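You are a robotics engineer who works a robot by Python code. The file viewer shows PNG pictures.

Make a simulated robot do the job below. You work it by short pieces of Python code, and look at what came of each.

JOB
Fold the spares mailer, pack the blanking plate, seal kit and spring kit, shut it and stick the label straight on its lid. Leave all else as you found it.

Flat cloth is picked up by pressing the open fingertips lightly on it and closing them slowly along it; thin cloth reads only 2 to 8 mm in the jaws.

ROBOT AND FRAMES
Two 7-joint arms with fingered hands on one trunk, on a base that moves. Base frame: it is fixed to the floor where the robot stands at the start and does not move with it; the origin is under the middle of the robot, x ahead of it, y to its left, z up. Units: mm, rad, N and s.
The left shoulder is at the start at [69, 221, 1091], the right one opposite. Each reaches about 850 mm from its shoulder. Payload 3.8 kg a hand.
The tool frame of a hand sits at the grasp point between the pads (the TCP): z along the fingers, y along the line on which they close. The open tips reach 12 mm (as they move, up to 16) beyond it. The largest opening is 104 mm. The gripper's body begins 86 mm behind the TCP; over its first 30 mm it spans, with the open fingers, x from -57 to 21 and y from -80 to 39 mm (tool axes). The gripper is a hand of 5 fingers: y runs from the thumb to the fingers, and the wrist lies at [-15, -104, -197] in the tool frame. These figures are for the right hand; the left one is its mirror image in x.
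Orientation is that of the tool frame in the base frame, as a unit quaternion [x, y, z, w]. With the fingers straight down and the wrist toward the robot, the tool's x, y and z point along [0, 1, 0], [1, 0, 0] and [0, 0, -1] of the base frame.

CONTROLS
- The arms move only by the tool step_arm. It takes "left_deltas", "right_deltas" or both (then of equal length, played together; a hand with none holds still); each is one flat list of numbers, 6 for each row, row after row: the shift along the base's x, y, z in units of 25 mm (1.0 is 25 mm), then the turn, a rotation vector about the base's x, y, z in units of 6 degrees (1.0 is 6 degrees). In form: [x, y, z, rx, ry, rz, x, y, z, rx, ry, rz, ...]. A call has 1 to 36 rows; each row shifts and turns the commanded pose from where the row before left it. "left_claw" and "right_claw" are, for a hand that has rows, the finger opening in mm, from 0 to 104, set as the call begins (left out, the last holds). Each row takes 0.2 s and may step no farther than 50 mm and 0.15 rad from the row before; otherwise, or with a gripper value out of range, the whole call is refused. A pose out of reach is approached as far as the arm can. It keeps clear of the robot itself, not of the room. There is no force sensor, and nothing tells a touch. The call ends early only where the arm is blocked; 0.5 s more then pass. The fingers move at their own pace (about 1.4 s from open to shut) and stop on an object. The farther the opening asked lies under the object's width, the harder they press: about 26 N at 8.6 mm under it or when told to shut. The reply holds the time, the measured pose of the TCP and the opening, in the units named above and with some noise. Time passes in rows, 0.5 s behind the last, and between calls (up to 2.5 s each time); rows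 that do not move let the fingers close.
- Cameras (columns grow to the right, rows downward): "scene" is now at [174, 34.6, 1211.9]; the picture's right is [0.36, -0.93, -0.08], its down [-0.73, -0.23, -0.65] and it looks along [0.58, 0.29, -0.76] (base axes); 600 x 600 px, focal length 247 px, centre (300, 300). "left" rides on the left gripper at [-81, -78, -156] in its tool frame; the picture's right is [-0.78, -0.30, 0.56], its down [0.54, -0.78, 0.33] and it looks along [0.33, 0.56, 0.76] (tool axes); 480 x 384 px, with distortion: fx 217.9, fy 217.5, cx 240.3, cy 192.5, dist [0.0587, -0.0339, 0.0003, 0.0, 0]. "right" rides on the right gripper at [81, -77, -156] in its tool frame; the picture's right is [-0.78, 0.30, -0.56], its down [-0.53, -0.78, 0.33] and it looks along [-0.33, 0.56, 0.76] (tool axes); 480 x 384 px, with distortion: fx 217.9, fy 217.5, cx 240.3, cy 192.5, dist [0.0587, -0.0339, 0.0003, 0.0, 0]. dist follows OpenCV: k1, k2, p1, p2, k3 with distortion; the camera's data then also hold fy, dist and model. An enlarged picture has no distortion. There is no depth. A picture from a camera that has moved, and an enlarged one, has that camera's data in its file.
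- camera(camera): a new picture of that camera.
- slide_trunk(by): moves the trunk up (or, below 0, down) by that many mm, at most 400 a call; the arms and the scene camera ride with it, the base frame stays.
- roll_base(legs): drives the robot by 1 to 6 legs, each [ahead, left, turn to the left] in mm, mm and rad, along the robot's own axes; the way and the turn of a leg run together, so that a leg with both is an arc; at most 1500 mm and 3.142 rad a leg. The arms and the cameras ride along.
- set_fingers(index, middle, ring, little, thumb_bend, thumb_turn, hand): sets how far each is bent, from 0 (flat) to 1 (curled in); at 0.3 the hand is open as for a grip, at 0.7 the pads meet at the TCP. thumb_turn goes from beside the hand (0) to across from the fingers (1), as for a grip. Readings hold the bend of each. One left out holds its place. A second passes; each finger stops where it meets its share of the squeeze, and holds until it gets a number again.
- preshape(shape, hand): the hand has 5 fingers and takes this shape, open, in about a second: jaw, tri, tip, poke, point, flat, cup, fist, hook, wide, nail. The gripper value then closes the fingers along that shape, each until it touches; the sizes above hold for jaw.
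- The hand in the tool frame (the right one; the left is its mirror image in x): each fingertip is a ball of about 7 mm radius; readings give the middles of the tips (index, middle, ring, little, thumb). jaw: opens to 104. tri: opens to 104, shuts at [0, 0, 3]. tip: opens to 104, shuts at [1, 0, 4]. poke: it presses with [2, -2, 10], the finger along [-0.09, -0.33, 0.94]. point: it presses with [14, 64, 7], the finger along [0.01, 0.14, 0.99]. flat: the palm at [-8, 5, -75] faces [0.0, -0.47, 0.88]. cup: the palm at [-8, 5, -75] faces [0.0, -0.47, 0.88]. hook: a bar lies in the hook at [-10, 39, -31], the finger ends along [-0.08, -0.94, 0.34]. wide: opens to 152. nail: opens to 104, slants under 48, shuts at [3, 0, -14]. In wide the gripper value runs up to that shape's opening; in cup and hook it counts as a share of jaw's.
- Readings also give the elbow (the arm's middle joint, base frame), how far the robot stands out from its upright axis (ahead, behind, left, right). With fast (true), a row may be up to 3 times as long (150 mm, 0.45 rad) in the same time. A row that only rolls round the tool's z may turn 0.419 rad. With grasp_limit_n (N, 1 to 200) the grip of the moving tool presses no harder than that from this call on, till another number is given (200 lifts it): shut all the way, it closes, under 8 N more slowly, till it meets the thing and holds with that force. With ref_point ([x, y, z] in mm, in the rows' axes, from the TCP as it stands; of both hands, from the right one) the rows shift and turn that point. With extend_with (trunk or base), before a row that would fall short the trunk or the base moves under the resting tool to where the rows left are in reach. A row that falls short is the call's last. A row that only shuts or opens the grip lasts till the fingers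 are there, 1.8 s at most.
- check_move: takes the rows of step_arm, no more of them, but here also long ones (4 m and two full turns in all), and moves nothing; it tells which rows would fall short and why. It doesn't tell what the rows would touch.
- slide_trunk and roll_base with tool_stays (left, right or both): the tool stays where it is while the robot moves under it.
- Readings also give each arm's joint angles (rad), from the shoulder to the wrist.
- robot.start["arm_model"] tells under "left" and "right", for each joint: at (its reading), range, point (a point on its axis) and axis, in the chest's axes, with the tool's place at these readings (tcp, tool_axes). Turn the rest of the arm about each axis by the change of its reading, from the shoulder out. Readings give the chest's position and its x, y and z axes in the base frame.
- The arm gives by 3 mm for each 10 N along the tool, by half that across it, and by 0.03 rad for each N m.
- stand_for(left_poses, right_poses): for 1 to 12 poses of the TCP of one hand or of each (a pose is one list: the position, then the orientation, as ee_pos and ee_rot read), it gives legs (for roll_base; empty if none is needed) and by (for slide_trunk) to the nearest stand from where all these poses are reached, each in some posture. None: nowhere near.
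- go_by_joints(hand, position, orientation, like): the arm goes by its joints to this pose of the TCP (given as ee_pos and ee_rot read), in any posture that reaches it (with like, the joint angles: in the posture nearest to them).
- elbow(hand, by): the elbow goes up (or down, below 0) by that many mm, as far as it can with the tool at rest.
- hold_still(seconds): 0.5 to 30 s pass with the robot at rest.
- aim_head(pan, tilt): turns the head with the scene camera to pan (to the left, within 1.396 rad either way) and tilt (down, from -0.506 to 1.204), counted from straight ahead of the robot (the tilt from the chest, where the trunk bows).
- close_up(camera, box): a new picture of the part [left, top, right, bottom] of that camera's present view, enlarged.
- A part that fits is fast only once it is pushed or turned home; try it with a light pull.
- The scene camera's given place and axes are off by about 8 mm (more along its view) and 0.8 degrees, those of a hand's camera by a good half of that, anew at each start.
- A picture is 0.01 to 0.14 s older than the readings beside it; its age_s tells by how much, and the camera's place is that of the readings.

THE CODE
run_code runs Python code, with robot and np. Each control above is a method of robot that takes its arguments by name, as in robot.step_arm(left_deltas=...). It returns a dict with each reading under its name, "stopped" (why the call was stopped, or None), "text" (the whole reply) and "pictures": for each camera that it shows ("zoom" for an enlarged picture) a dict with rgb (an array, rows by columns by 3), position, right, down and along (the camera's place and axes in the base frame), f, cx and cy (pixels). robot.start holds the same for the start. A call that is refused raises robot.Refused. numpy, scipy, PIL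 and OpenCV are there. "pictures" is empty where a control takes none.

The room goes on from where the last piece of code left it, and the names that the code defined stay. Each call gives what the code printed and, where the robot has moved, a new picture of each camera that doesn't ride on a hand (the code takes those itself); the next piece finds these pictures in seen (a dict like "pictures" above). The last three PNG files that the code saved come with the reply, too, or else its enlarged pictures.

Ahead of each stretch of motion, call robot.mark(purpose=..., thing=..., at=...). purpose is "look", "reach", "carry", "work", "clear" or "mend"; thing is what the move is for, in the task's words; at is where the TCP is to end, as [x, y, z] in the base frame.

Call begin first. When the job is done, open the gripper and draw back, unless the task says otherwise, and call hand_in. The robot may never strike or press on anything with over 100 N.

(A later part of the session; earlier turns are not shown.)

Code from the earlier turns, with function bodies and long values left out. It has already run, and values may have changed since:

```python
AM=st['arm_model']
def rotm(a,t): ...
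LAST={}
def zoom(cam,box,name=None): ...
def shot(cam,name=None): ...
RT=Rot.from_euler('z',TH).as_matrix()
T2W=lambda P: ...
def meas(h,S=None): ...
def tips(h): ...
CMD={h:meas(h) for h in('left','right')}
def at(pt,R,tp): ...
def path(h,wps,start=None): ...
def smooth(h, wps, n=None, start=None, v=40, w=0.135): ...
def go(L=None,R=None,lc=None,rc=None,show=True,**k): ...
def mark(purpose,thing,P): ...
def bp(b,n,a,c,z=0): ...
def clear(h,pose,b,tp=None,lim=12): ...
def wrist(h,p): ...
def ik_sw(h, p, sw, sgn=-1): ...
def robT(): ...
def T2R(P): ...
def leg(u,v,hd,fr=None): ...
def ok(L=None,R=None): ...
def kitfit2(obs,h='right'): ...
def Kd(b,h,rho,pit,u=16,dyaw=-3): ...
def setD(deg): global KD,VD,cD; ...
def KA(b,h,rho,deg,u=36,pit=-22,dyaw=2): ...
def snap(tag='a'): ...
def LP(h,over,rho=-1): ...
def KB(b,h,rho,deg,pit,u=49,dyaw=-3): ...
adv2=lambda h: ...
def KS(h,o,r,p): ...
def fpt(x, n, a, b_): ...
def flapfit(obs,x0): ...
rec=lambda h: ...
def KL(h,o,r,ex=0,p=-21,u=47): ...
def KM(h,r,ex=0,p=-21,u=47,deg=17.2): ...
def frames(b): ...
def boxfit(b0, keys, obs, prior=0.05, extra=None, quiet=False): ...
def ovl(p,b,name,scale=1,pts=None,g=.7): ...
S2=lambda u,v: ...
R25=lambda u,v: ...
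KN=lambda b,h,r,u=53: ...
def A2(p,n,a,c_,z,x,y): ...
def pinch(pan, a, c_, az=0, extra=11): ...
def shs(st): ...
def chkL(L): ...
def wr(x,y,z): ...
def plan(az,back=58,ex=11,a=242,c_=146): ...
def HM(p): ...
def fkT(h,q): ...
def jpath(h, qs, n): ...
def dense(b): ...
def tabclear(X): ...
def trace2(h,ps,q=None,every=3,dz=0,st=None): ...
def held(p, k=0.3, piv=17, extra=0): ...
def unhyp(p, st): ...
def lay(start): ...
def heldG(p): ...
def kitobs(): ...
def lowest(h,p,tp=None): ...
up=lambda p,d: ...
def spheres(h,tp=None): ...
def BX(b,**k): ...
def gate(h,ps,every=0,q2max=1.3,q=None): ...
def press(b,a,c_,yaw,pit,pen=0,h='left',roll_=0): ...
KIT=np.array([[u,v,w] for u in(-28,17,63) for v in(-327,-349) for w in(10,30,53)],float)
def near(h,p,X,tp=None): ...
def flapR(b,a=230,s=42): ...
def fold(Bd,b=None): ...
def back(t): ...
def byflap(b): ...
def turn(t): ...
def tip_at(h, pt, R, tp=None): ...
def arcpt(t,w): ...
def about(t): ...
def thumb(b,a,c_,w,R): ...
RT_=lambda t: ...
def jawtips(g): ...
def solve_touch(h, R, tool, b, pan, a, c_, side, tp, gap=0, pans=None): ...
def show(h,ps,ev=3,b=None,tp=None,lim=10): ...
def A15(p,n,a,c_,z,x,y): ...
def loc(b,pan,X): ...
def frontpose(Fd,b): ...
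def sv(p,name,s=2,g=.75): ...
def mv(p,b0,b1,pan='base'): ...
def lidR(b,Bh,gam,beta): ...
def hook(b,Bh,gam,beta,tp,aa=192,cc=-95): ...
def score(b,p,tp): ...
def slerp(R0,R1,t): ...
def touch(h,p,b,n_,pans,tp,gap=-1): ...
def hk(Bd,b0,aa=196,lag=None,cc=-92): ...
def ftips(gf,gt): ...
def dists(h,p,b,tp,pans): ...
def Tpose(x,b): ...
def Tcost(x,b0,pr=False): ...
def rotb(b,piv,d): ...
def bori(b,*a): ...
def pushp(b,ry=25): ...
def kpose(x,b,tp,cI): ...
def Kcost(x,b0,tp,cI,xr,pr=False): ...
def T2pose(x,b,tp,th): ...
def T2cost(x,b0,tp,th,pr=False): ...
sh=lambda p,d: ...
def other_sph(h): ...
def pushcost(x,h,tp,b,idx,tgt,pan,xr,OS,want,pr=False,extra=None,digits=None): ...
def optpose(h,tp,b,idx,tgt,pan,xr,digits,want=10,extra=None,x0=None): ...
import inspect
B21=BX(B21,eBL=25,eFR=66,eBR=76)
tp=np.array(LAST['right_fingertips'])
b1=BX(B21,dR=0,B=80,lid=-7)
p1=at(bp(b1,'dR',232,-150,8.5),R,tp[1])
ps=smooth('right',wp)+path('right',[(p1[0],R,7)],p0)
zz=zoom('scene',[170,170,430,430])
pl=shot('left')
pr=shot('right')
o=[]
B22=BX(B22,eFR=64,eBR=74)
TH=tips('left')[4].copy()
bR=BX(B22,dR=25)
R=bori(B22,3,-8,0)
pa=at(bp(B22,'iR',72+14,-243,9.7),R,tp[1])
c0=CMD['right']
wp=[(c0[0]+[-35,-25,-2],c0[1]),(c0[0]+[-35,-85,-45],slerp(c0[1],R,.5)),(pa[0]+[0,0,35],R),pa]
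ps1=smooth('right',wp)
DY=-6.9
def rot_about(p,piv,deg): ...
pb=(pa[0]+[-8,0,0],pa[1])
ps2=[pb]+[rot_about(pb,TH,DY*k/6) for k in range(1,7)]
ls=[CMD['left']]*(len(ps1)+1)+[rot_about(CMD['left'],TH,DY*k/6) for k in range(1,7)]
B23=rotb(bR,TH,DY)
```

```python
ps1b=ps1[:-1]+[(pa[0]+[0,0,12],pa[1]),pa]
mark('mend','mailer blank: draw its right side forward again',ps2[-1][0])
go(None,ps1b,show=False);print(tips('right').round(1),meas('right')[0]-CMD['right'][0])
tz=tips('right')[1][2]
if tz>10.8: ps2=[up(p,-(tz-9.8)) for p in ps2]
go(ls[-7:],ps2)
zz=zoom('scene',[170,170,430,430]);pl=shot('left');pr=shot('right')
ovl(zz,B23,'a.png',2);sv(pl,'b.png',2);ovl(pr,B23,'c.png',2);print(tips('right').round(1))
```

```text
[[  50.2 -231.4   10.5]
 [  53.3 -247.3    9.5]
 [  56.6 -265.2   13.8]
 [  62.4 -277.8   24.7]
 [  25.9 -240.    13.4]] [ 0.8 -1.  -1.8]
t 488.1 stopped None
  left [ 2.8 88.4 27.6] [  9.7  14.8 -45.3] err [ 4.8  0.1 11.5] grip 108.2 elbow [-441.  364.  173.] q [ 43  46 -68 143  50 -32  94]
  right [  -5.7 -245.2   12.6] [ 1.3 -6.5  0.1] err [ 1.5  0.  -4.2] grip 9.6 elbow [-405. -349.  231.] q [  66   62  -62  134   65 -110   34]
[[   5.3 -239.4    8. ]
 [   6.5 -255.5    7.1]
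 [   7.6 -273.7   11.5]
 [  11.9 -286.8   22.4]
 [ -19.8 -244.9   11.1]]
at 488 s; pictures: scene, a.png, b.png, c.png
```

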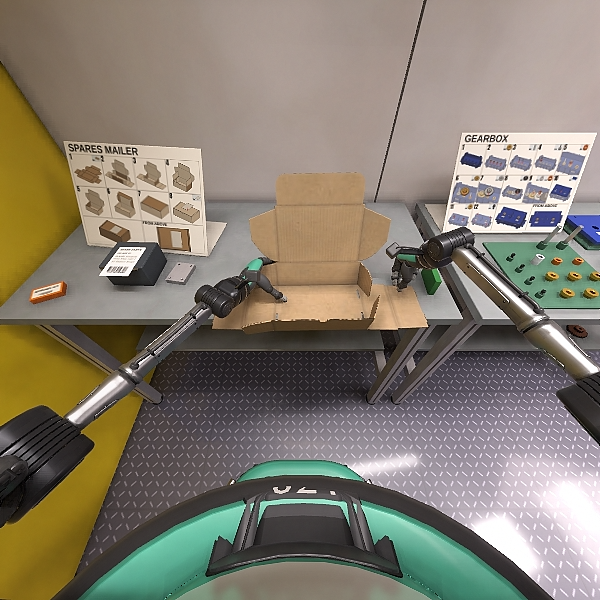

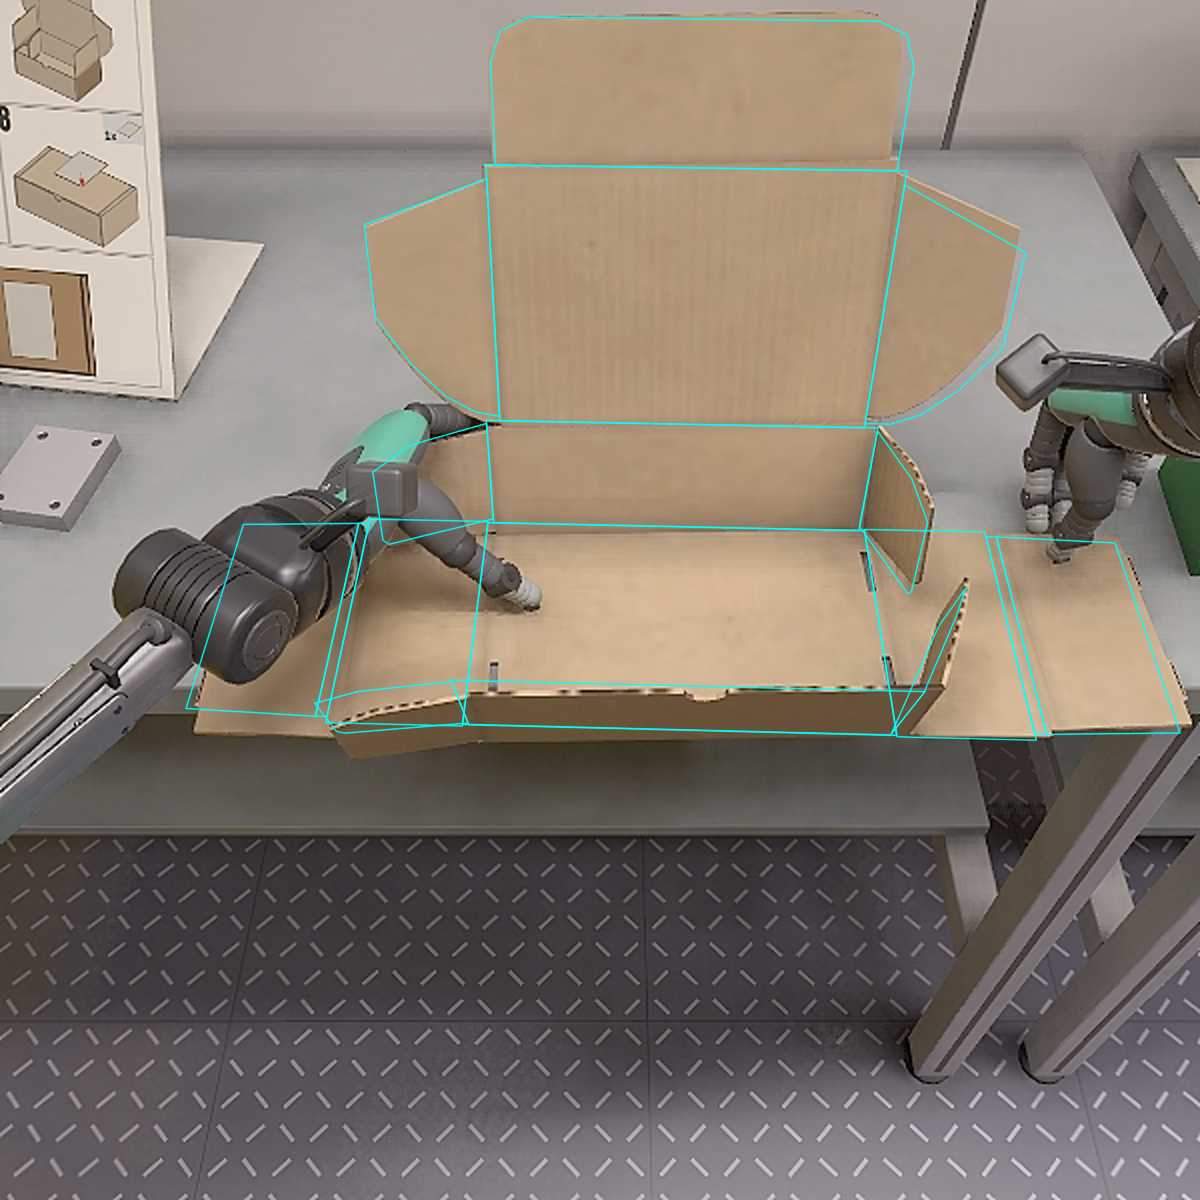

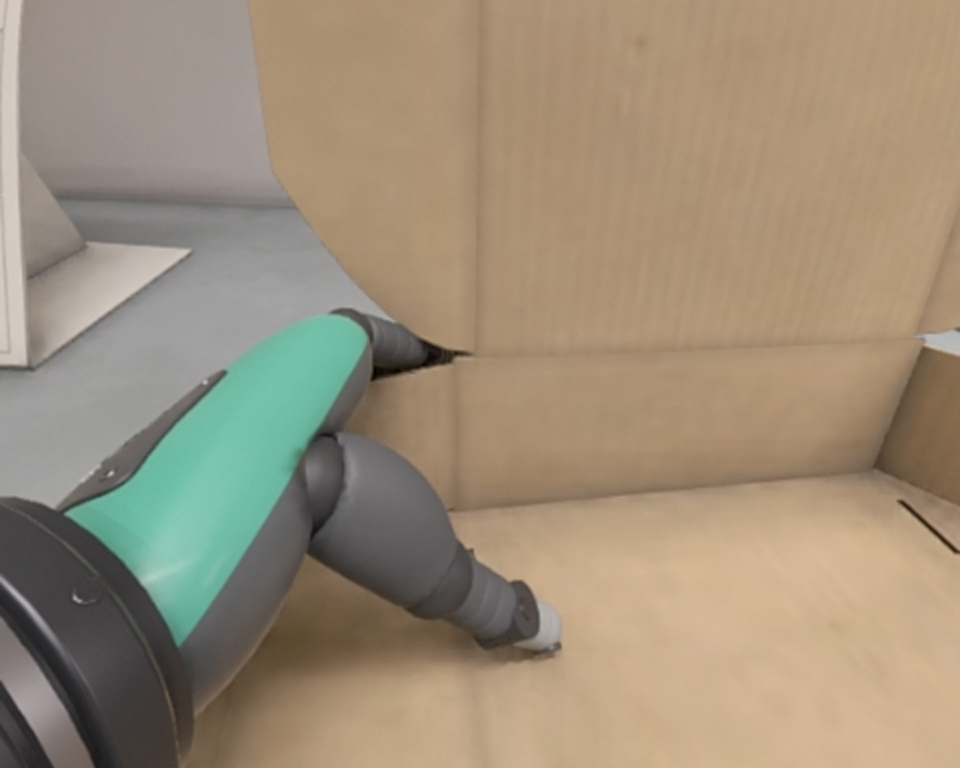

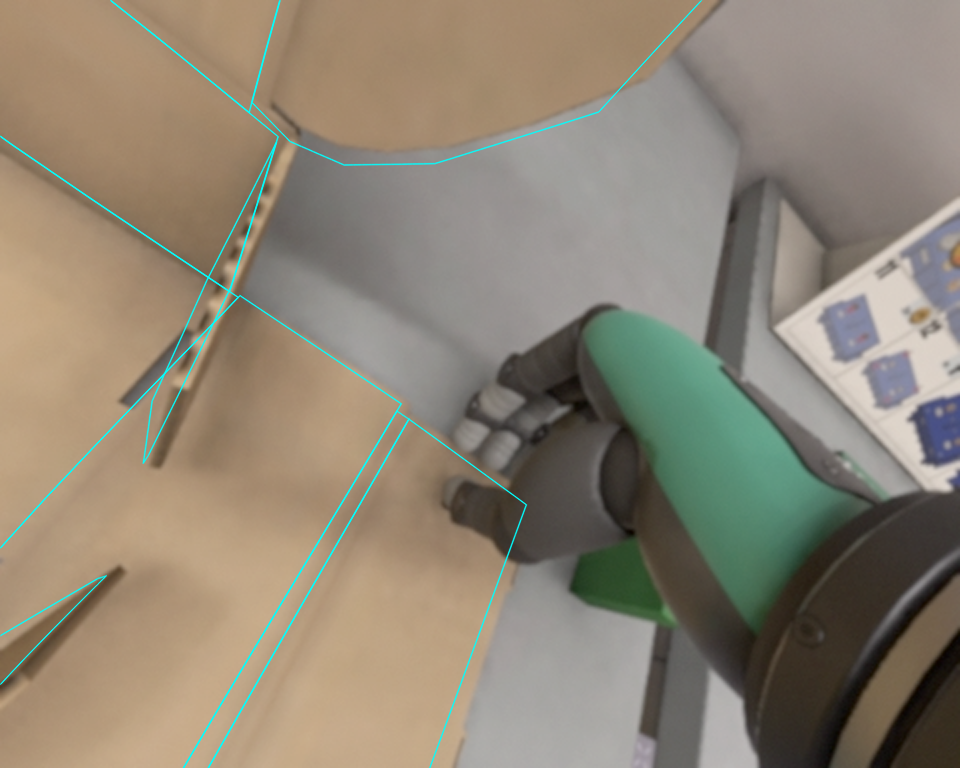

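```python
o=[]
A2(zz,'lid',299,107.5,0,485,166);A2(zz,'lid',299,-107.5,0,896,158)
A2(zz,'dR',268,-173.5,0,1020,230);A2(zz,'dL',268,173.5,0,366,226)
A2(zz,'base',40,-112,1.3,867,571);A2(zz,'base',-40,-112,1.3,888,672);A2(zz,'F',-151,0,0,707,692)
A2(zz,'B',151,-115.5,0,880,427);A2(zz,'base',75,-114,1.3,864,527)
A2(zz,'F',-151,-115.5,0,944,686);A2(zz,'F',-151,115.5,0,473,697);A2(zz,'oR',-77,-194.5,0,1048,737);A2(zz,'iL',-70,273,0,194,732);A2(zz,'iR',-70,-273,0,1190,727)
A2(pl,'base',75,-114,1.3,875,468);A2(pl,'B',151,115.5,0,455,360);A2(pl,'dL',216,173.5,0,273,172)
A2(pr,'oR',77,-194.5,0,408,405);A2(pr,'dR',216,-173.5,0,648,80)
B24=boxfit(B23,['u','v','yaw','F','B','lid','dL','dR'],o)
for a,c in[(268,-173.5),(216,-173.5),(180,-150),(167,-138)]: print(loc(B24,'base',bp(B24,'dR',a,c)).round(1))
print(loc(B24,'base',tips('left')).round(1),bp(B24,'iR',-72,-240).round(1),LAST['left_bend'],clear('left',meas('left'),B24,lim=8))
z1=zoom('left',[220,270,320,350]);z2=zoom('scene',[240,250,300,310])
sv(z1,'a.png',2);ovl(z2,B24,'b.png',1.5);ovl(zz,B24,'c.png',2)
```

```text
{'u': -71.3, 'v': -16.5, 'yaw': 0.9, 'F': 74.7, 'B': 78.4, 'lid': -9.6, 'dL': 2.3, 'dR': 16.3}
res [1.6 1.5 1.2 0.8 0.9 4.  0.2 0.1 2.4 1.6 2.5 1.7 1.3 2.2 6.5 0.4 1.8 2.5 4.9]
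[[ 116.2 -170.8  189.2]]
[[  97.4 -170.8  140.8]]
[[  90.5 -148.3  104.8]]
[[  88.9 -136.8   91.5]]
[[134.4 106.1  45.7]
 [107.1 113.5  24.1]
 [111.7 130.   13.2]
 [ 75.9 142.   10.8]
 [ 15.8  92.2  12.8]] [-139.7 -257.5    1.4] [0.28, 0.52, 0.48, 0.73, 0.35, 0.97] {'base': ('thumbtip', 4.1), 'dL': ('index', -3.5), 'eBL': ('palm', -3.8), 'oL': ('littletip', 2.3), 'table': ('littletip', 4.8)}
at 488 s; pictures: a.png, b.png, c.png
```

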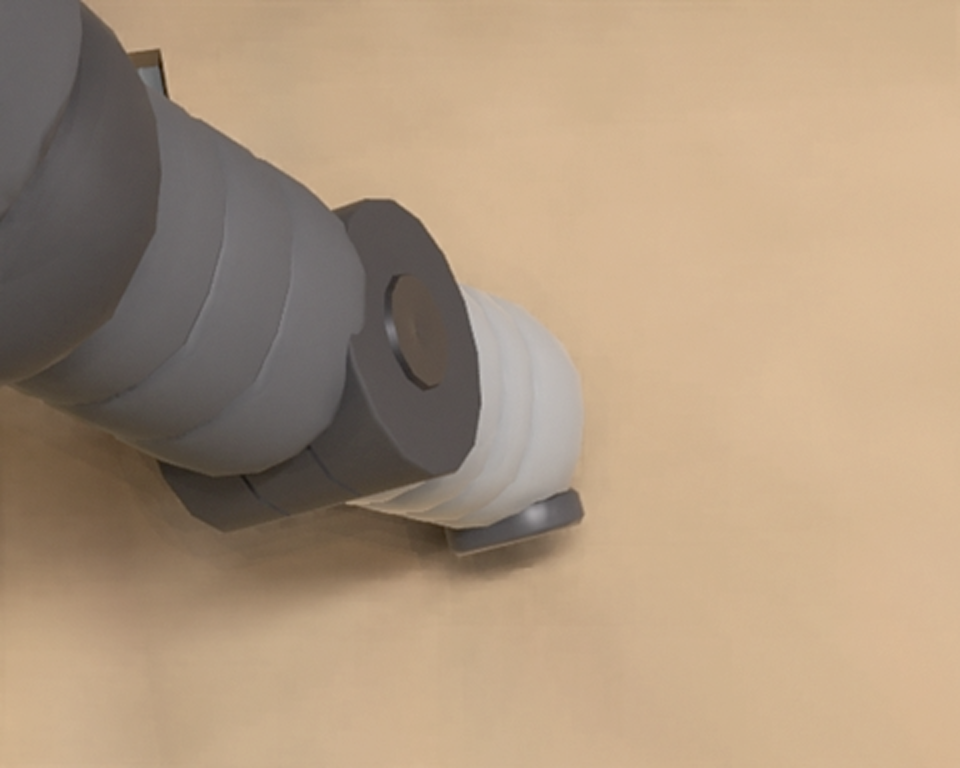

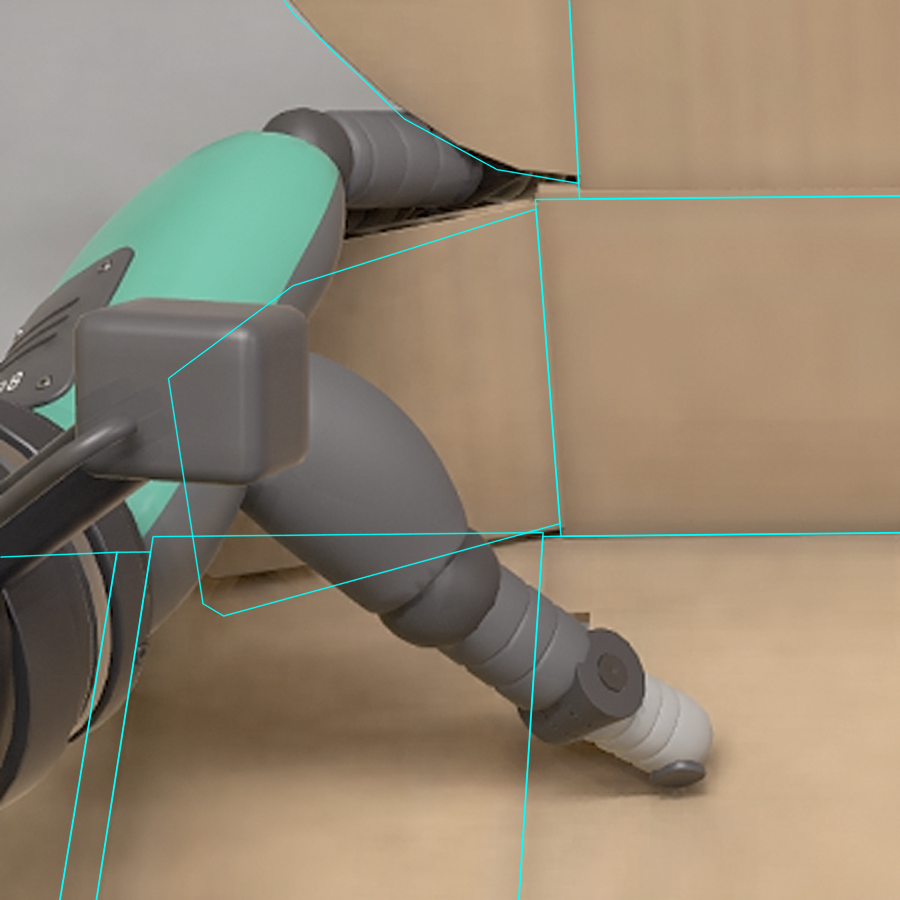

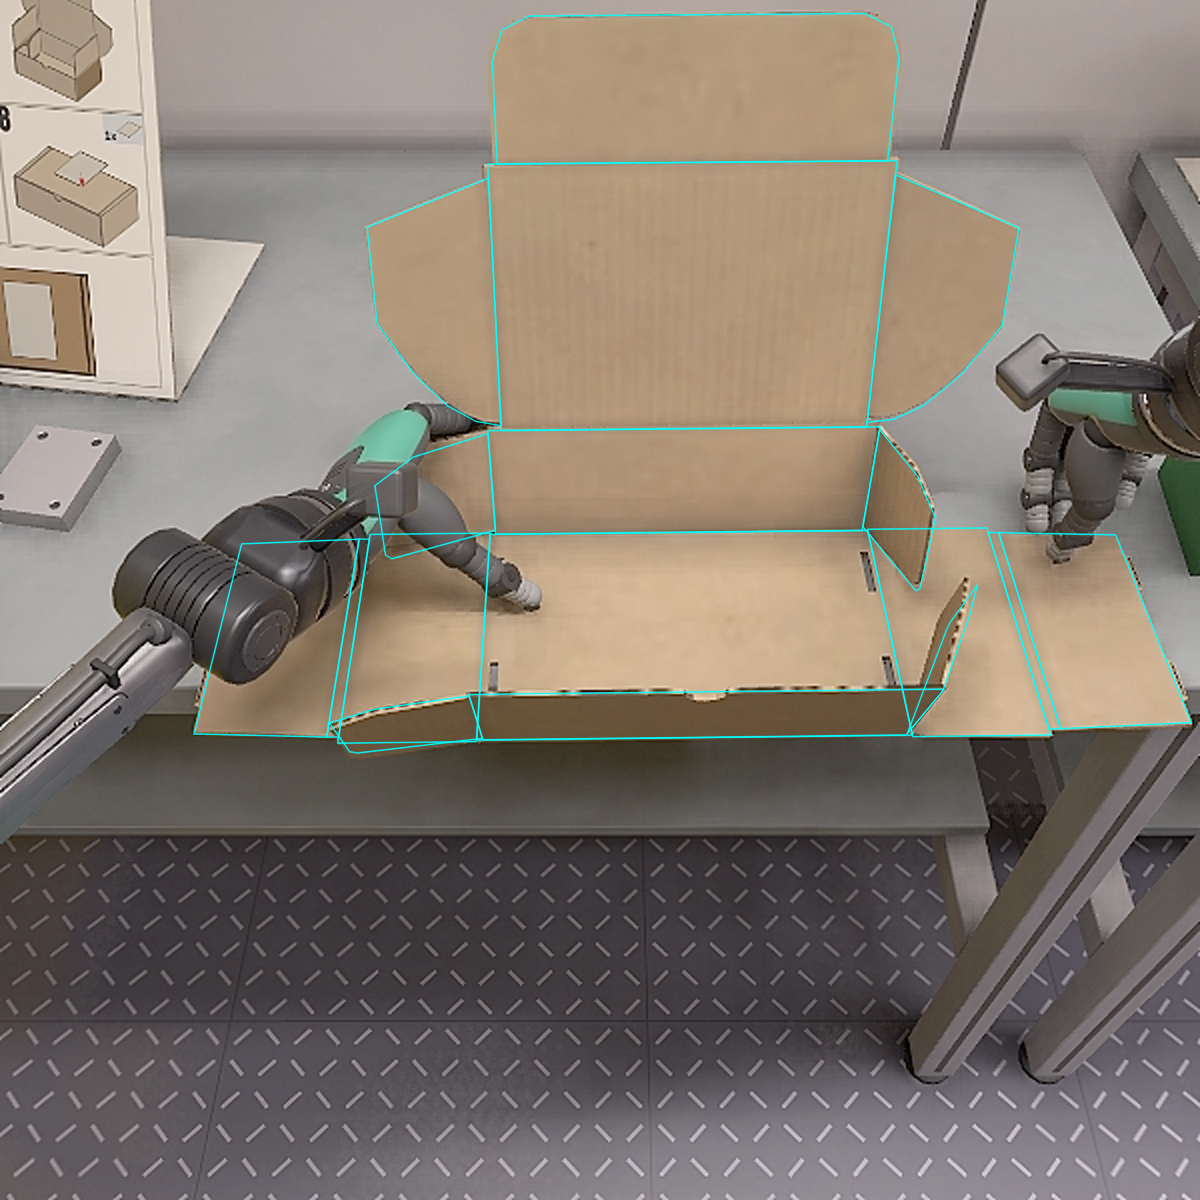

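```python
B24=BX(B24,eFR=66,eBR=75)
G=62;JG=jawtips(G)
def kitpen(p,n,X):
    D=np.linalg.norm(X[:,None]-KIT[None,::3],axis=2).min();return max(0,38-D)**2
keys=[((0,0,0),-58,-240,(-62,36,80)),((12,1,1),-54,-242,(-60,28,80)),((28,2,2),-40,-246,(-62,16,62)),((48,2,2),-26,-250,(-62,4,48)),((70,2,2),-20,-250,(-66,-6,40)),((90,2,2),-18,-250,(-72,-10,35)),((91,16,16),-18,-250,(-78,-12,32)),((91,31,31),-20,-250,(-82,-16,30)),((91,45,45),-22,-250,(-85,-18,27))]
RK={}
for ang,a,c,xr in keys:
    e=min(90,75+ang[0]*.4)
    b=BX(B24,oR=ang[0],sR=ang[1],iR=ang[2],eFR=min(90,66+ang[0]*.4),eBR=e,B=78.4 if ang[0]<80 else 87)
    print(ang,end=' ')
    p,x=optpose('right',JG,b,4,bp(b,'iR',a,c,-9.2),['iR'],xr,('thumb',),want=8,extra=kitpen)
    RK[ang]=(p,x,b);print('     tips',loc(b,'base',JG@p[1].T+p[0]).round().astype(int).tolist(),near('right',p,KIT,JG))
```

```text
(0, 0, 0) Traceback (most recent call last):
  File "code314", line 11, in <module>
    p,x=optpose('right',JG,b,4,bp(b,'iR',a,c,-9.2),['iR'],xr,('thumb',),want=8,extra=kitpen)
        ~~~~~~~^^^^^^^^^^^^^^^^^^^^^^^^^^^^^^^^^^^^^^^^^^^^^^^^^^^^^^^^^^^^^^^^^^^^^^^^^^^^^
  File "code284", line 22, in optpose
    s=minimize(pushcost,xr if x0 is None else x0,args=(h,tp,b,idx,tgt,pan,xr,OS,want,False,extra,digits),method='L-BFGS-B',options=dict(eps=.3,maxiter=25))
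  File "code284", line 16, in pushcost
    W=T2R(wrist(h,p));c['reach']=(595-wd(h,[p])[0])/4+want;c['torso']=(np.hypot(W[0]-20,max(abs(W[1])-60,0))-215)/4+want
                                                                                        ~~~^^^^^^^^^^^^^^^^
ValueError: The truth value of an array with more than one element is ambiguous. Use a.any() or a.all()
at 488 s; pictures: none, as the robot has not moved
```

```python
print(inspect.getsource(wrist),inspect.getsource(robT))
import types
used=set()
def names(co):
    s=set(co.co_names)
    for k in co.co_consts:
        if isinstance(k,types.CodeType): s|=names(k)
    return s
G_=globals()
for k,f in list(G_.items()):
    if isinstance(f,types.FunctionType) and f.__globals__ is G_: used|=names(f.__code__)
print(sorted(k for k in used if k in G_ and not isinstance(G_[k],(types.FunctionType,types.ModuleType,type))))
print(bp(B24,'iR',-58,-240,-9.2),JG.shape)
```

```text
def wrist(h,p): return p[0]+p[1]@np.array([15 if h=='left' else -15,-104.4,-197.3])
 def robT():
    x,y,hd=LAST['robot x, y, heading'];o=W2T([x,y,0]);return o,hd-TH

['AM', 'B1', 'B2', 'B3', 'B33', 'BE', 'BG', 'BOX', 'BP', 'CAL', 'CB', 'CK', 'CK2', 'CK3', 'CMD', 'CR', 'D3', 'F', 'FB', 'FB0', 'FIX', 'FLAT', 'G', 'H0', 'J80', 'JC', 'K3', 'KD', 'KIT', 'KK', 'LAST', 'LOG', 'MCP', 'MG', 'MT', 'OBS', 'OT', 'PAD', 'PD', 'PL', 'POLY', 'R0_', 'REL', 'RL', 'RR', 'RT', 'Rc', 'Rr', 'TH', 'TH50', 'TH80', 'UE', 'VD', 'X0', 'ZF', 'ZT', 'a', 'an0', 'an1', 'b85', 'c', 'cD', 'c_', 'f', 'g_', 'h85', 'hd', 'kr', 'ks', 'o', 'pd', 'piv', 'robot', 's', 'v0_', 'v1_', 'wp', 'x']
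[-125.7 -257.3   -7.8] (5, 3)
at 488 s; pictures: none, as the robot has not moved
```

```python
LTH=TH.copy();TH=float(np.arctan2(RT[1,0],RT[0,0]));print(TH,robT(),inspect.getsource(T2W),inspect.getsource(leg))
RK={}
for ang,a_,c__,xr in keys:
    e=min(90,75+ang[0]*.4)
    b=BX(B24,oR=ang[0],sR=ang[1],iR=ang[2],eFR=min(90,66+ang[0]*.4),eBR=e,B=78.4 if ang[0]<80 else 87)
    print(ang,end=' ')
    p,x=optpose('right',JG,b,4,bp(b,'iR',a_,c__,-9.2),['iR'],xr,('thumb',),want=8,extra=kitpen)
    RK[ang]=(p,x,b);print('     tips',loc(b,'base',JG@p[1].T+p[0]).round().astype(int).tolist(),near('right',p,KIT,JG))
```

```text
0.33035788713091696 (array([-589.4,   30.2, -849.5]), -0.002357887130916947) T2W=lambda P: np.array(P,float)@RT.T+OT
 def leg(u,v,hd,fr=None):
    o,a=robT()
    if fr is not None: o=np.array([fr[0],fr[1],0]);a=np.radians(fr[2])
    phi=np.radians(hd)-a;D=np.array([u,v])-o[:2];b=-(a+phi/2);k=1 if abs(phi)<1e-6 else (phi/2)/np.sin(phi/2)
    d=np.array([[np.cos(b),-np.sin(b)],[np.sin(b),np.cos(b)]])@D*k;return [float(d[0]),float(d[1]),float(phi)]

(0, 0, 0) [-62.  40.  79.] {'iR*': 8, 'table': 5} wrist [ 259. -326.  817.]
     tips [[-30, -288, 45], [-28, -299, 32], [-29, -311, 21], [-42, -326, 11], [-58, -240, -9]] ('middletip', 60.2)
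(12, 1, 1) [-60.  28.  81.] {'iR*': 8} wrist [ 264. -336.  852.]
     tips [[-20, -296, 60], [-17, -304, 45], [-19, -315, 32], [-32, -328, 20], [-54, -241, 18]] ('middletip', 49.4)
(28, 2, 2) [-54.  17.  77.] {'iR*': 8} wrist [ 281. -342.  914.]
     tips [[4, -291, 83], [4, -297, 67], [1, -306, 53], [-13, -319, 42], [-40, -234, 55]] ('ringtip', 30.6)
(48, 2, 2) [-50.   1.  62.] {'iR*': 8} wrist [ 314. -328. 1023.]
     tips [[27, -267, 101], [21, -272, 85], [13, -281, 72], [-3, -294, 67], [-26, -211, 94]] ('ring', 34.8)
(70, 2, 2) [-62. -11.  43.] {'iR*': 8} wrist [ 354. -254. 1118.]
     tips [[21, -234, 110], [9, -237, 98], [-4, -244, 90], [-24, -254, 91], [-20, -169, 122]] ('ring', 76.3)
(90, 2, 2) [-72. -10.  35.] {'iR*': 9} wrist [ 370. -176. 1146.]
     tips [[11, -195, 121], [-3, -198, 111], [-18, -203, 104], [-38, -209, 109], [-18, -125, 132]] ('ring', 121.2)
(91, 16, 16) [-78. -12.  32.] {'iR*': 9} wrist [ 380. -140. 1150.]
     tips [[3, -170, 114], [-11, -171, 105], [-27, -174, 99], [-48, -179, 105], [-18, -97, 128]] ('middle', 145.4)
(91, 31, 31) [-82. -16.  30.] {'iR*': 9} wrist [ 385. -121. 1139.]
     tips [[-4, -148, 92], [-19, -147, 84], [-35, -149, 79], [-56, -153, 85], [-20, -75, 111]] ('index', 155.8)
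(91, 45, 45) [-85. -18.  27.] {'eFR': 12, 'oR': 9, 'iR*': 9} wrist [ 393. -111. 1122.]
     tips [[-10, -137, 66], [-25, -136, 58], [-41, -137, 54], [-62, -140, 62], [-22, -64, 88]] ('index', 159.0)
at 488 s; pictures: none, as the robot has not moved
```

```python
b=B24
for xr in [(-62,40,79),(-66,46,78),(-70,46,72),(-70,50,80),(-74,44,76),(-64,52,82)]:
    p=at(bp(b,'iR',-58,-238,-14),bori(b,*xr),JG[4]);print(xr,clear('right',p,b,JG,20),T2R(wrist('right',p)).round(),loc(b,'base',JG@p[1].T+p[0]).round().astype(int).tolist())
```

```text
(-62, 40, 79) {'iR': ('thumb', 4.1), 'table': ('littletip', 0.2)} [ 259. -324.  813.] [[-30, -286, 40], [-27, -297, 27], [-29, -309, 16], [-42, -324, 6], [-58, -238, -14]]
(-66, 46, 78) {'iR': ('thumb', 4.5), 'table': ('thumbtip', 5.3)} [ 257. -310.  808.] [[-36, -282, 45], [-34, -294, 34], [-36, -308, 24], [-50, -323, 15], [-58, -238, -14]]
(-70, 46, 72) {'iR': ('thumb', 3.4), 'table': ('thumbtip', 5.3)} [ 254. -280.  823.] [[-38, -284, 45], [-39, -296, 34], [-43, -310, 24], [-60, -322, 17], [-58, -238, -14]]
(-70, 50, 80) {'iR': ('thumb', 5.2), 'table': ('thumbtip', 5.3)} [ 258. -302.  800.] [[-41, -280, 49], [-38, -293, 38], [-41, -307, 29], [-55, -321, 20], [-58, -238, -14]]
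(-74, 44, 76) {'iR': ('thumb', 3.9), 'table': ('thumbtip', 5.3)} [ 255. -275.  816.] [[-41, -287, 44], [-42, -299, 32], [-46, -312, 21], [-63, -324, 13], [-58, -238, -14]]
(-64, 52, 82) {'iR': ('thumbtip', 5.3), 'table': ('thumbtip', 5.3)} [ 263. -330.  793.] [[-38, -276, 50], [-33, -288, 40], [-33, -303, 31], [-45, -319, 22], [-58, -238, -14]]
at 488 s; pictures: none, as the robot has not moved
```

```python
RE=bori(b,-66,45,80)
pe=at(bp(b,'iR',-59,-238,-11.5),RE,JG[4]);pe0=(pe[0]+[-32,0,-1],RE)
c0=CMD['right']
wp=[(c0[0]+[-10,0,45],c0[1]),(c0[0]+[-85,-8,75],slerp(c0[1],RE,.45)),(pe0[0]+[-6,0,45],slerp(c0[1],RE,.9)),pe0]
psA=smooth('right',wp)+path('right',[(pe[0],RE,2)],pe0)
for i,p in enumerate(psA): print(i,p[0].round(),clear('right',p,b,jawtips(min(G,10+i*15)),14),near('right',p,KIT,JG))
q,bad=gate('right',psA,3)
KL=list(RK)
psB=smooth('right',[RK[k][0] for k in KL[1:6]],start=pe,v=22)
q2_,bad=gate('right',psB,2,q=q)
psC=smooth('right',[RK[k][0] for k in KL[6:]],start=psB[-1],v=22)
gate('right',psC,2,q=q2_);ok(None,psA+psB)
```

```text
0 [ -15. -245.   58.] {} ('littletip', 36.6)
1 [ -25. -245.   70.] {} ('littletip', 40.8)
2 [ -38. -246.   78.] {} ('littletip', 48.4)
3 [ -52. -248.   84.] {} ('littletip', 49.2)
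4 [ -66. -249.   89.] {} ('littletip', 51.2)
5 [ -80. -251.   91.] {} ('ringtip', 56.1)
6 [ -93. -253.   92.] {} ('ringtip', 60.9)
7 [-106. -257.   91.] {} ('ringtip', 67.1)
8 [-120. -263.   88.] {} ('ringtip', 75.2)
9 [-134. -270.   84.] {} ('ringtip', 85.0)
10 [-146. -276.   77.] {} ('ringtip', 94.4)
11 [-154. -280.   69.] {} ('ringtip', 101.2)
12 [-155. -281.   56.] {} ('ringtip', 102.7)
13 [-149. -281.   17.] {} ('middletip', 98.8)
14 [-133. -281.   17.] {'iR': ('thumbtip', 3.8)} ('ringtip', 83.0)
15 [-117. -281.   18.] {'iR': ('thumb', 2.6), 'table': ('thumbtip', 6.3)} ('ringtip', 67.0)
   0 [  69.   67.  -59.  145.   68. -124.   36.] elbow [-404. -359.  239.] wd [504.]
   3 [ 29.  88. -38. 185.  60. -94.  67.] elbow [-492. -409.  234.] wd [422.]
   6 [-23.  82.  -6. 206.  22. -53. 100.] elbow [-592. -403.  214.] wd [372.]
   9 [-49.  40.  15. 202.  -5.  -3. 104.] elbow [-677. -308.  169.] wd [381.]
   12 [-43.   9.  23. 171.  -5.  54.  99.] elbow [-672. -222.  143.] wd [451.]
   15 [-19.   4.  22. 134.  -3.  78.  96.] elbow [-607. -210.  125.] wd [522.]
right end q [-19.   4.  22. 134.  -3.  78.  96.] bad []
   0 [-23.   9.  20. 142.   0.  67. 108.] elbow [-615. -224.  127.] wd [510.]
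   2 [-28.  22.  14. 160.   8.  36. 131.] elbow [-627. -258.  136.] wd [475.]
   4 [-28.  36.  10. 183.  15. -10. 144.] elbow [-625. -296.  147.] wd [425.]
   6 [-21.  46.   6. 199.  24. -57. 150.] elbow [-602. -323.  155.] wd [389.]
   8 [  -5.   38.    0.  209.   11. -107.  156.] elbow [-562. -299.  142.] wd [365.]
   10 [  13.   29.  -15.  209.   -8. -147.  166.] elbow [-512. -271.  138.] wd [364.]
   11 [  22.   23.  -26.  206.  -21. -163.  172.] elbow [-489. -251.  139.] wd [370.]
right end q [  22.   23.  -26.  206.  -21. -163.  172.] bad []
   0 [  26.   17.  -31.  202.  -29. -173.  178.] elbow [-477. -231.  139.] wd [380.]
   2 [  27.    7.  -34.  194.  -33. -178.  188.] elbow [-474. -201.  137.] wd [400.]
   3 [  26.    4.  -35.  189.  -34. -178.  191.] elbow [-475. -193.  136.] wd [412.]
right end q [  26.    4.  -35.  189.  -34. -178.  191.] bad []
check 28 rows: every row is in reach
right fingertips at the last pose, as now bent (base frame): [[665.0, -235.0, 972.0], [653.0, -242.0, 962.0], [640.0, -251.0, 956.0], [626.0, -265.0, 957.0], [646.0, -218.0, 973.0]]
at 488 s; pictures: scene
```

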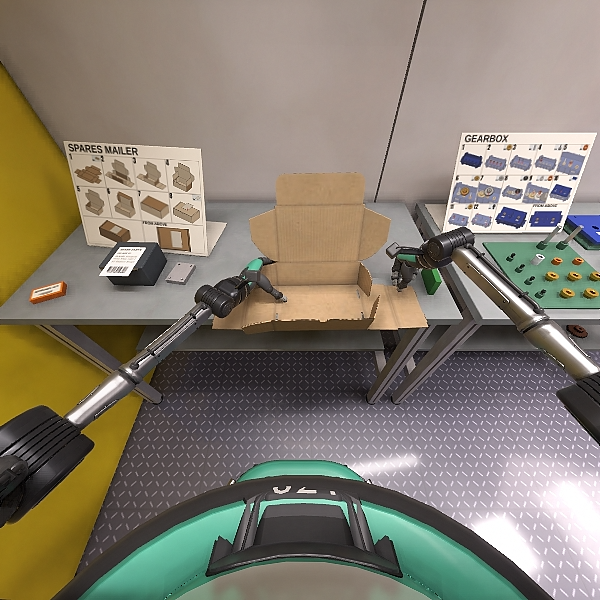

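```python
print(np.array(AM['right']['range']).round(2).tolist())
for nm,p in [('entry',pe)]+[(k,RK[k][0]) for k in KL[2::2]]:
    for sw in (20,45,65):
        best=min([ik_sw('right',p,sw,s_) for s_ in(-1,1)],key=lambda r:(round(r[1],5),abs(r[0][4])))
        print(nm,sw,np.round(best[0]*100),round(best[1],4),best[2].round())
q0=ik_sw('right',pe,40,1)[0]
q2_,bad=gate('right',psB,2,q=q0);gate('right',psC,2,q=q2_)
```

```text
[[-1.15, 2.97], [-0.4, 2.57], [-2.57, 2.57], [0.03, 2.51], [-2.86, 2.86], [-2.01, 2.01], [-3.0, 3.0]]
entry 20 [-22.  25.  -2. 134.  41.  82.  70.] 0.0 [-610. -263.  134.]
entry 45 [-16.  53. -37. 134.  93.  98.  44.] 0.0 [-591. -330.  158.]
entry 65 [ -1.  73. -73. 134. 126. 116.  33.] 0.0 [-557. -370.  183.]
(28, 2, 2) 20 [-28.  30.  12. 171.  12.  16. 140.] 0.0 [-628. -279.  142.]
(28, 2, 2) 45 [-28.  64. -15. 171. 130.  39.  51.] 0.0 [-614. -362.  181.]
(28, 2, 2) 65 [ -16.   91.  -45.  171. -155.  -63. -270.] 0.0 [-580. -412.  223.]
(70, 2, 2) 20 [   6.   35.   -6.  209.    6. -131.  160.] 0.0 [-532. -289.  141.]
(70, 2, 2) 45 [  14.   74.  -30.  209.   21. -126.  197.] 0.0 [-517. -381.  197.]
(70, 2, 2) 65 [  36.  102.  -61.  209.   31. -119.  226.] 0.0 [-493. -431.  264.]
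(91, 16, 16) 20 [  29.   19.  -36.  201.  -27. -177.  184.] 0.0 [-470. -237.  142.]
(91, 16, 16) 45 [  48.   53.  -63.  201.    7. -180.  220.] 0.0 [-435. -324.  190.]
(91, 16, 16) 65 [  76.   75.  -96.  201.   34. -174.  247.] 0.0 [-404. -372.  253.]
(91, 45, 45) 20 [  31.   15.  -42.  189.  -23. -181.  202.] 0.0 [-465. -222.  142.]
(91, 45, 45) 45 [  51.   46.  -72.  189.   14. -183.  236.] 0.0 [-424. -303.  185.]
(91, 45, 45) 65 [  78.   65. -104.  189.   42. -175.  262.] 0.0 [-389. -348.  243.]
   0 [-21.  53. -28. 142.  90.  84.  57.] elbow [-602. -331.  160.] wd [510.]
   2 [-26.  61. -21. 160. 107.  56.  64.] elbow [-612. -353.  174.] wd [475.]
   4 [-19.  -2.  35. 183. 114. -36.  12.] elbow [-607. -195.  124.] wd [425.]
   6 [ -2. -25.  46. 199.  49. -83.  51.] elbow [-557. -132.  128.] wd [389.]
   8 [   8.  -34.   37.  209.   -2. -111.   81.] elbow [-528. -102.  138.] wd [365.]
   10 [  14.  -38.   18.  209.  -42. -132.  107.] elbow [-510.  -88.  146.] wd [364.]
   11 [  15.  -39.    5.  206.  -60. -141.  121.] elbow [-507.  -82.  149.] wd [370.]
right end q [  15.  -39.    5.  206.  -60. -141.  121.] bad [(4, np.float64(0.0), np.float64(-0.02), np.float64(0.69))]
   0 [  17.  -39.   -2.  202.  -69. -148.  133.] elbow [-504.  -79.  151.] wd [380.]
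   2 [  17.  -40.   -8.  194.  -73. -156.  151.] elbow [-503.  -75.  153.] wd [400.]
   3 [  17.  -40.   -8.  189.  -72. -157.  156.] elbow [-504.  -74.  153.] wd [412.]
right end q [  17.  -40.   -8.  189.  -72. -157.  156.] bad []
at 488 s; pictures: none, as the robot has not moved
```

```python
psA1=psA[:13]+[(pe0[0]+[-3,0,16],RE),pe0]
mark('reach','right side wall of the mailer',pe[0])
go(None,psA1,rc=G)
zz=zoom('scene',[170,170,430,430]);pr=shot('right');tp=np.array(LAST['right_fingertips']);print(tp.round(),loc(B24,'base',tips('right')).round(1))
ovl(zz,B24,'a.png',2,tips('right'));ovl(pr,B24,'c.png',2,tips('right'))
```

```text
t 491.6 stopped None
  left [ 3.1 88.3 27.3] [  9.6  14.9 -45.4] err [ 5.1  0.  11.2] grip 107.7 elbow [-441.  364.  173.] q [ 43  46 -69 143  50 -32  94]
  right [-146.8 -281.7   13.5] [-67.1  45.2  81.7] err [ 2.7 -0.6 -3.2] grip 62.3 elbow [-628. -216.  133.] q [-27   8  18 137   9  85  89]
[[  5.  38.   5.]
 [-11.  38.   3.]
 [-29.  39.  -1.]
 [-42.  40. -12.]
 [  0. -40.   3.]] [[ -65.6 -283.8   42.2]
 [ -64.7 -295.4   31.3]
 [ -65.9 -310.    19.7]
 [ -75.1 -322.8   12.2]
 [ -86.7 -237.2  -16.2]]
at 492 s; pictures: scene, a.png, c.png
```

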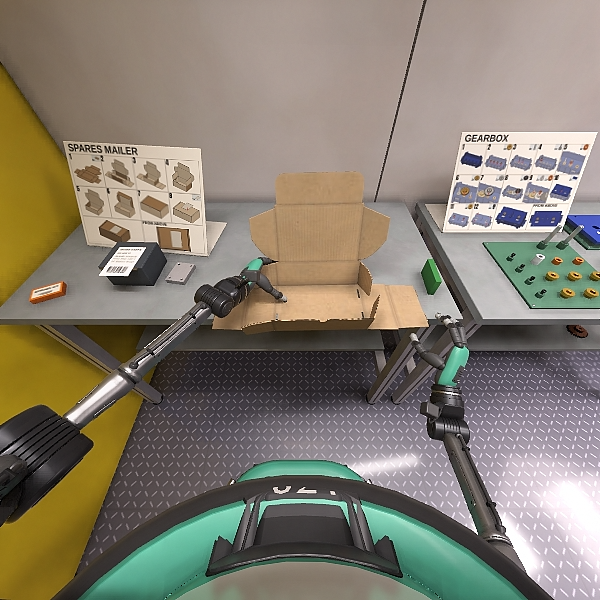

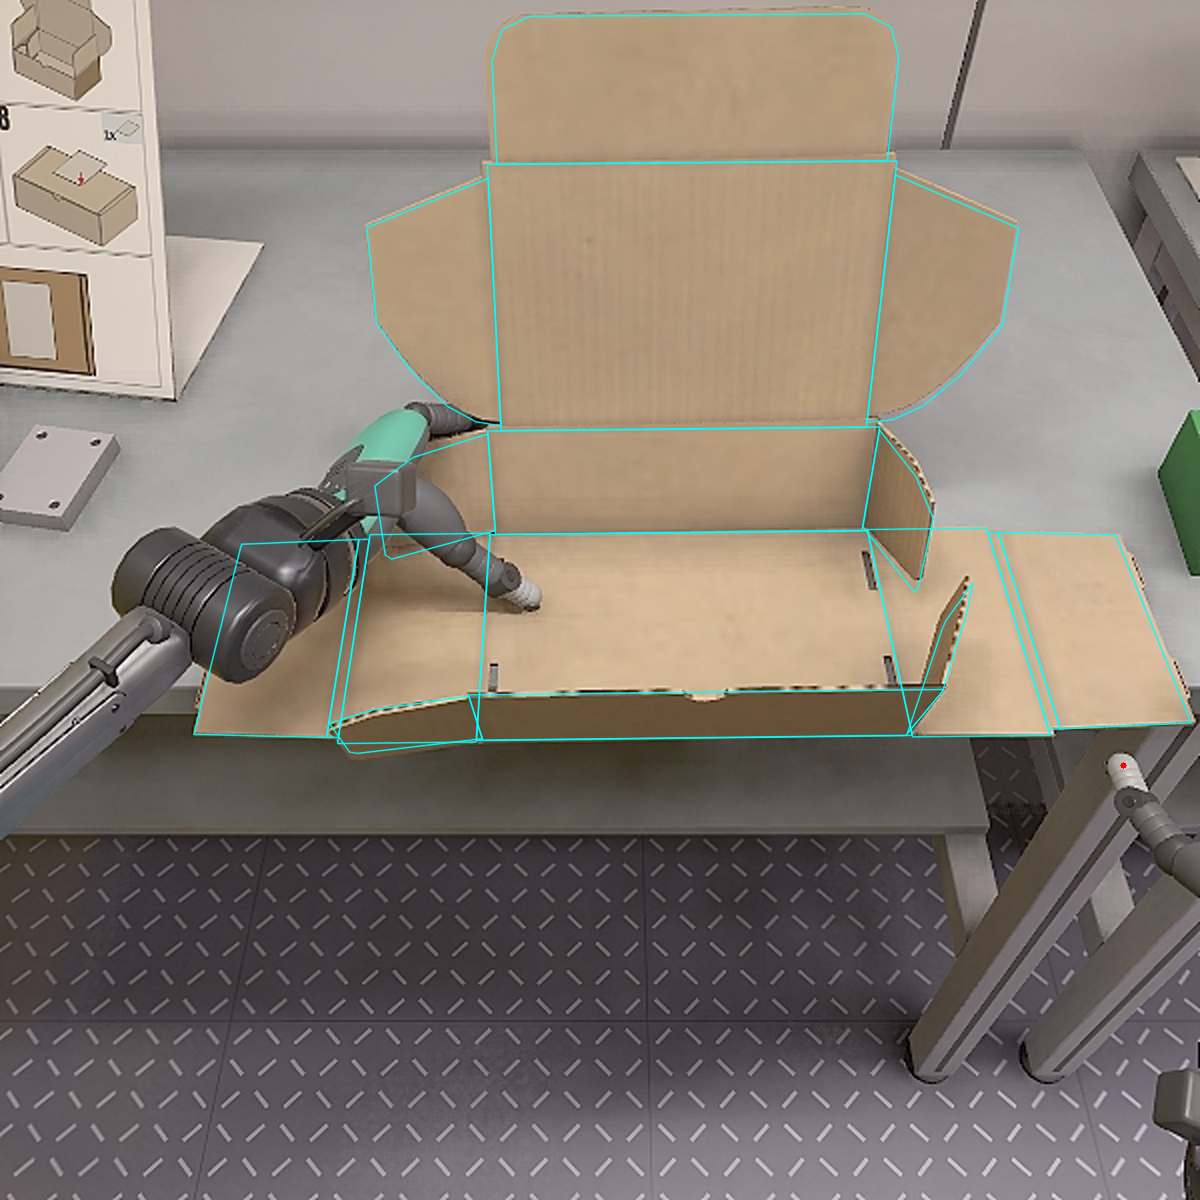

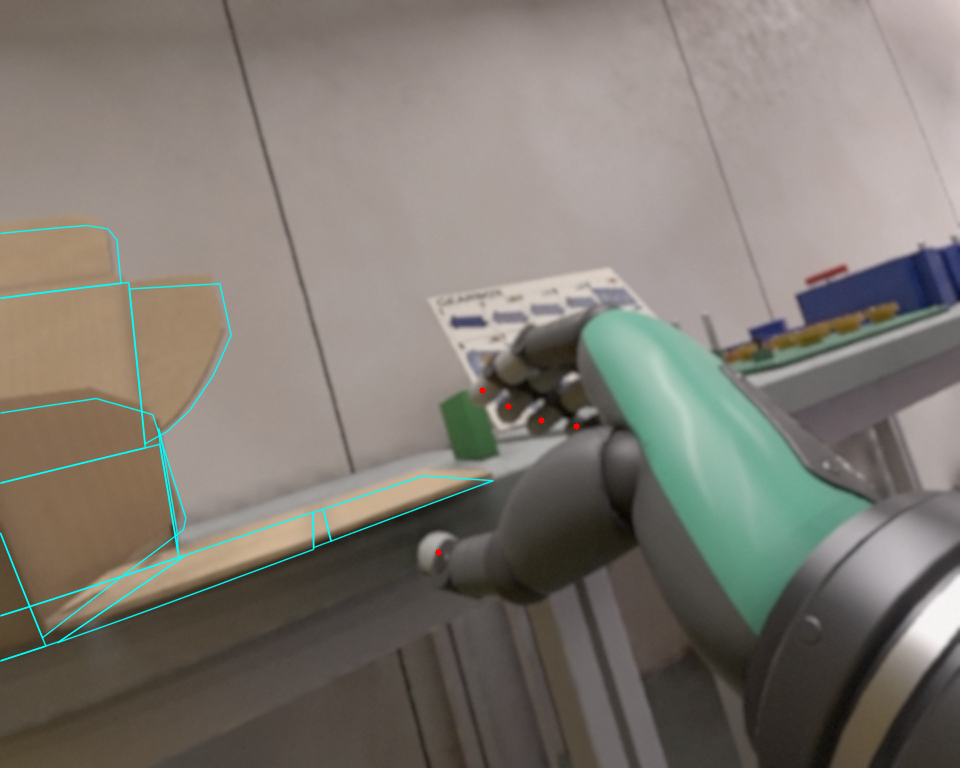

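```python
pe2=(pe[0]+[-4,0,1],RE)
k12=(RK[KL[1]][0][0]+[-3,0,3],RK[KL[1]][0][1])
ps=path('right',[(pe2[0],RE,2)])+[pe2]+smooth('right',[k12,up(RK[KL[2]][0],3),up(RK[KL[3]][0],3)],start=pe2,v=16)
for p in ps: print(p[0].round(),lowest('right',p,tp),near('right',p,KIT,tp))
gate('right',ps,4);ok(None,ps)
mark('work','right side wall of the mailer: fold it up',ps[-1][0])
go(None,ps)
zz=zoom('scene',[170,170,430,430]);pr=shot('right');pl=shot('left')
bb=RK[KL[3]][2]
ovl(zz,bb,'a.png',2,tips('right'));sv(pl,'b.png',2);ovl(pr,bb,'c.png',2)
```

```text
[-135. -281.   18.] ('littletip', 17.1) ('ringtip', 85.4)
[-121. -281.   19.] ('thumbtip', 9.6) ('ringtip', 71.4)
[-121. -281.   19.] ('thumbtip', 9.6) ('ringtip', 71.4)
[-117. -286.   27.] ('thumbtip', 8.4) ('ringtip', 65.0)
[-112. -289.   36.] ('thumbtip', 12.5) ('middletip', 56.9)
[-105. -289.   47.] ('littletip', 21.9) ('middletip', 48.3)
[ -96. -286.   60.] ('littletip', 30.8) ('middletip', 39.5)
[ -87. -283.   71.] ('littletip', 39.2) ('ringtip', 31.1)
[ -81. -277.   82.] ('littletip', 47.3) ('ringtip', 28.6)
[ -75. -269.   91.] ('littletip', 55.1) ('ring', 31.1)
[ -70. -259.  100.] ('littletip', 62.4) ('ring', 36.3)
   0 [-26.   9.  17. 139.   8.  79.  89.] elbow [-625. -222.  129.] wd [515.]
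   4 [-27.  19.  13. 150.  16.  55. 111.] elbow [-626. -250.  134.] wd [494.]
   8 [-29.  34.  12. 183.  28.  -8. 130.] elbow [-627. -292.  146.] wd [425.]
   10 [-21.  39.  11. 198.  32. -54. 134.] elbow [-605. -305.  147.] wd [391.]
right end q [-21.  39.  11. 198.  32. -54. 134.] bad []
check 11 rows: every row is in reach
right fingertips at the last pose, as now bent (base frame): [[720.0, -318.0, 951.0], [716.0, -325.0, 936.0], [711.0, -335.0, 922.0], [704.0, -350.0, 915.0], [652.0, -281.0, 944.0]]
t 494.3 stopped None
  left [ 2.9 87.  26.4] [ 10.   14.1 -46.2] err [ 4.9 -1.3 10.3] grip 107.9 elbow [-443.  366.  177.] q [ 43  46 -69 143  52 -32  95]
  right [ -70.1 -258.6   98. ] [-50.    1.6  62.4] err [-0.   0.1 -2.3] grip 61.8 elbow [-603. -265.  135.] q [-19  24  17 197  36 -56 116]
at 494 s; pictures: scene, a.png, b.png, c.png
```

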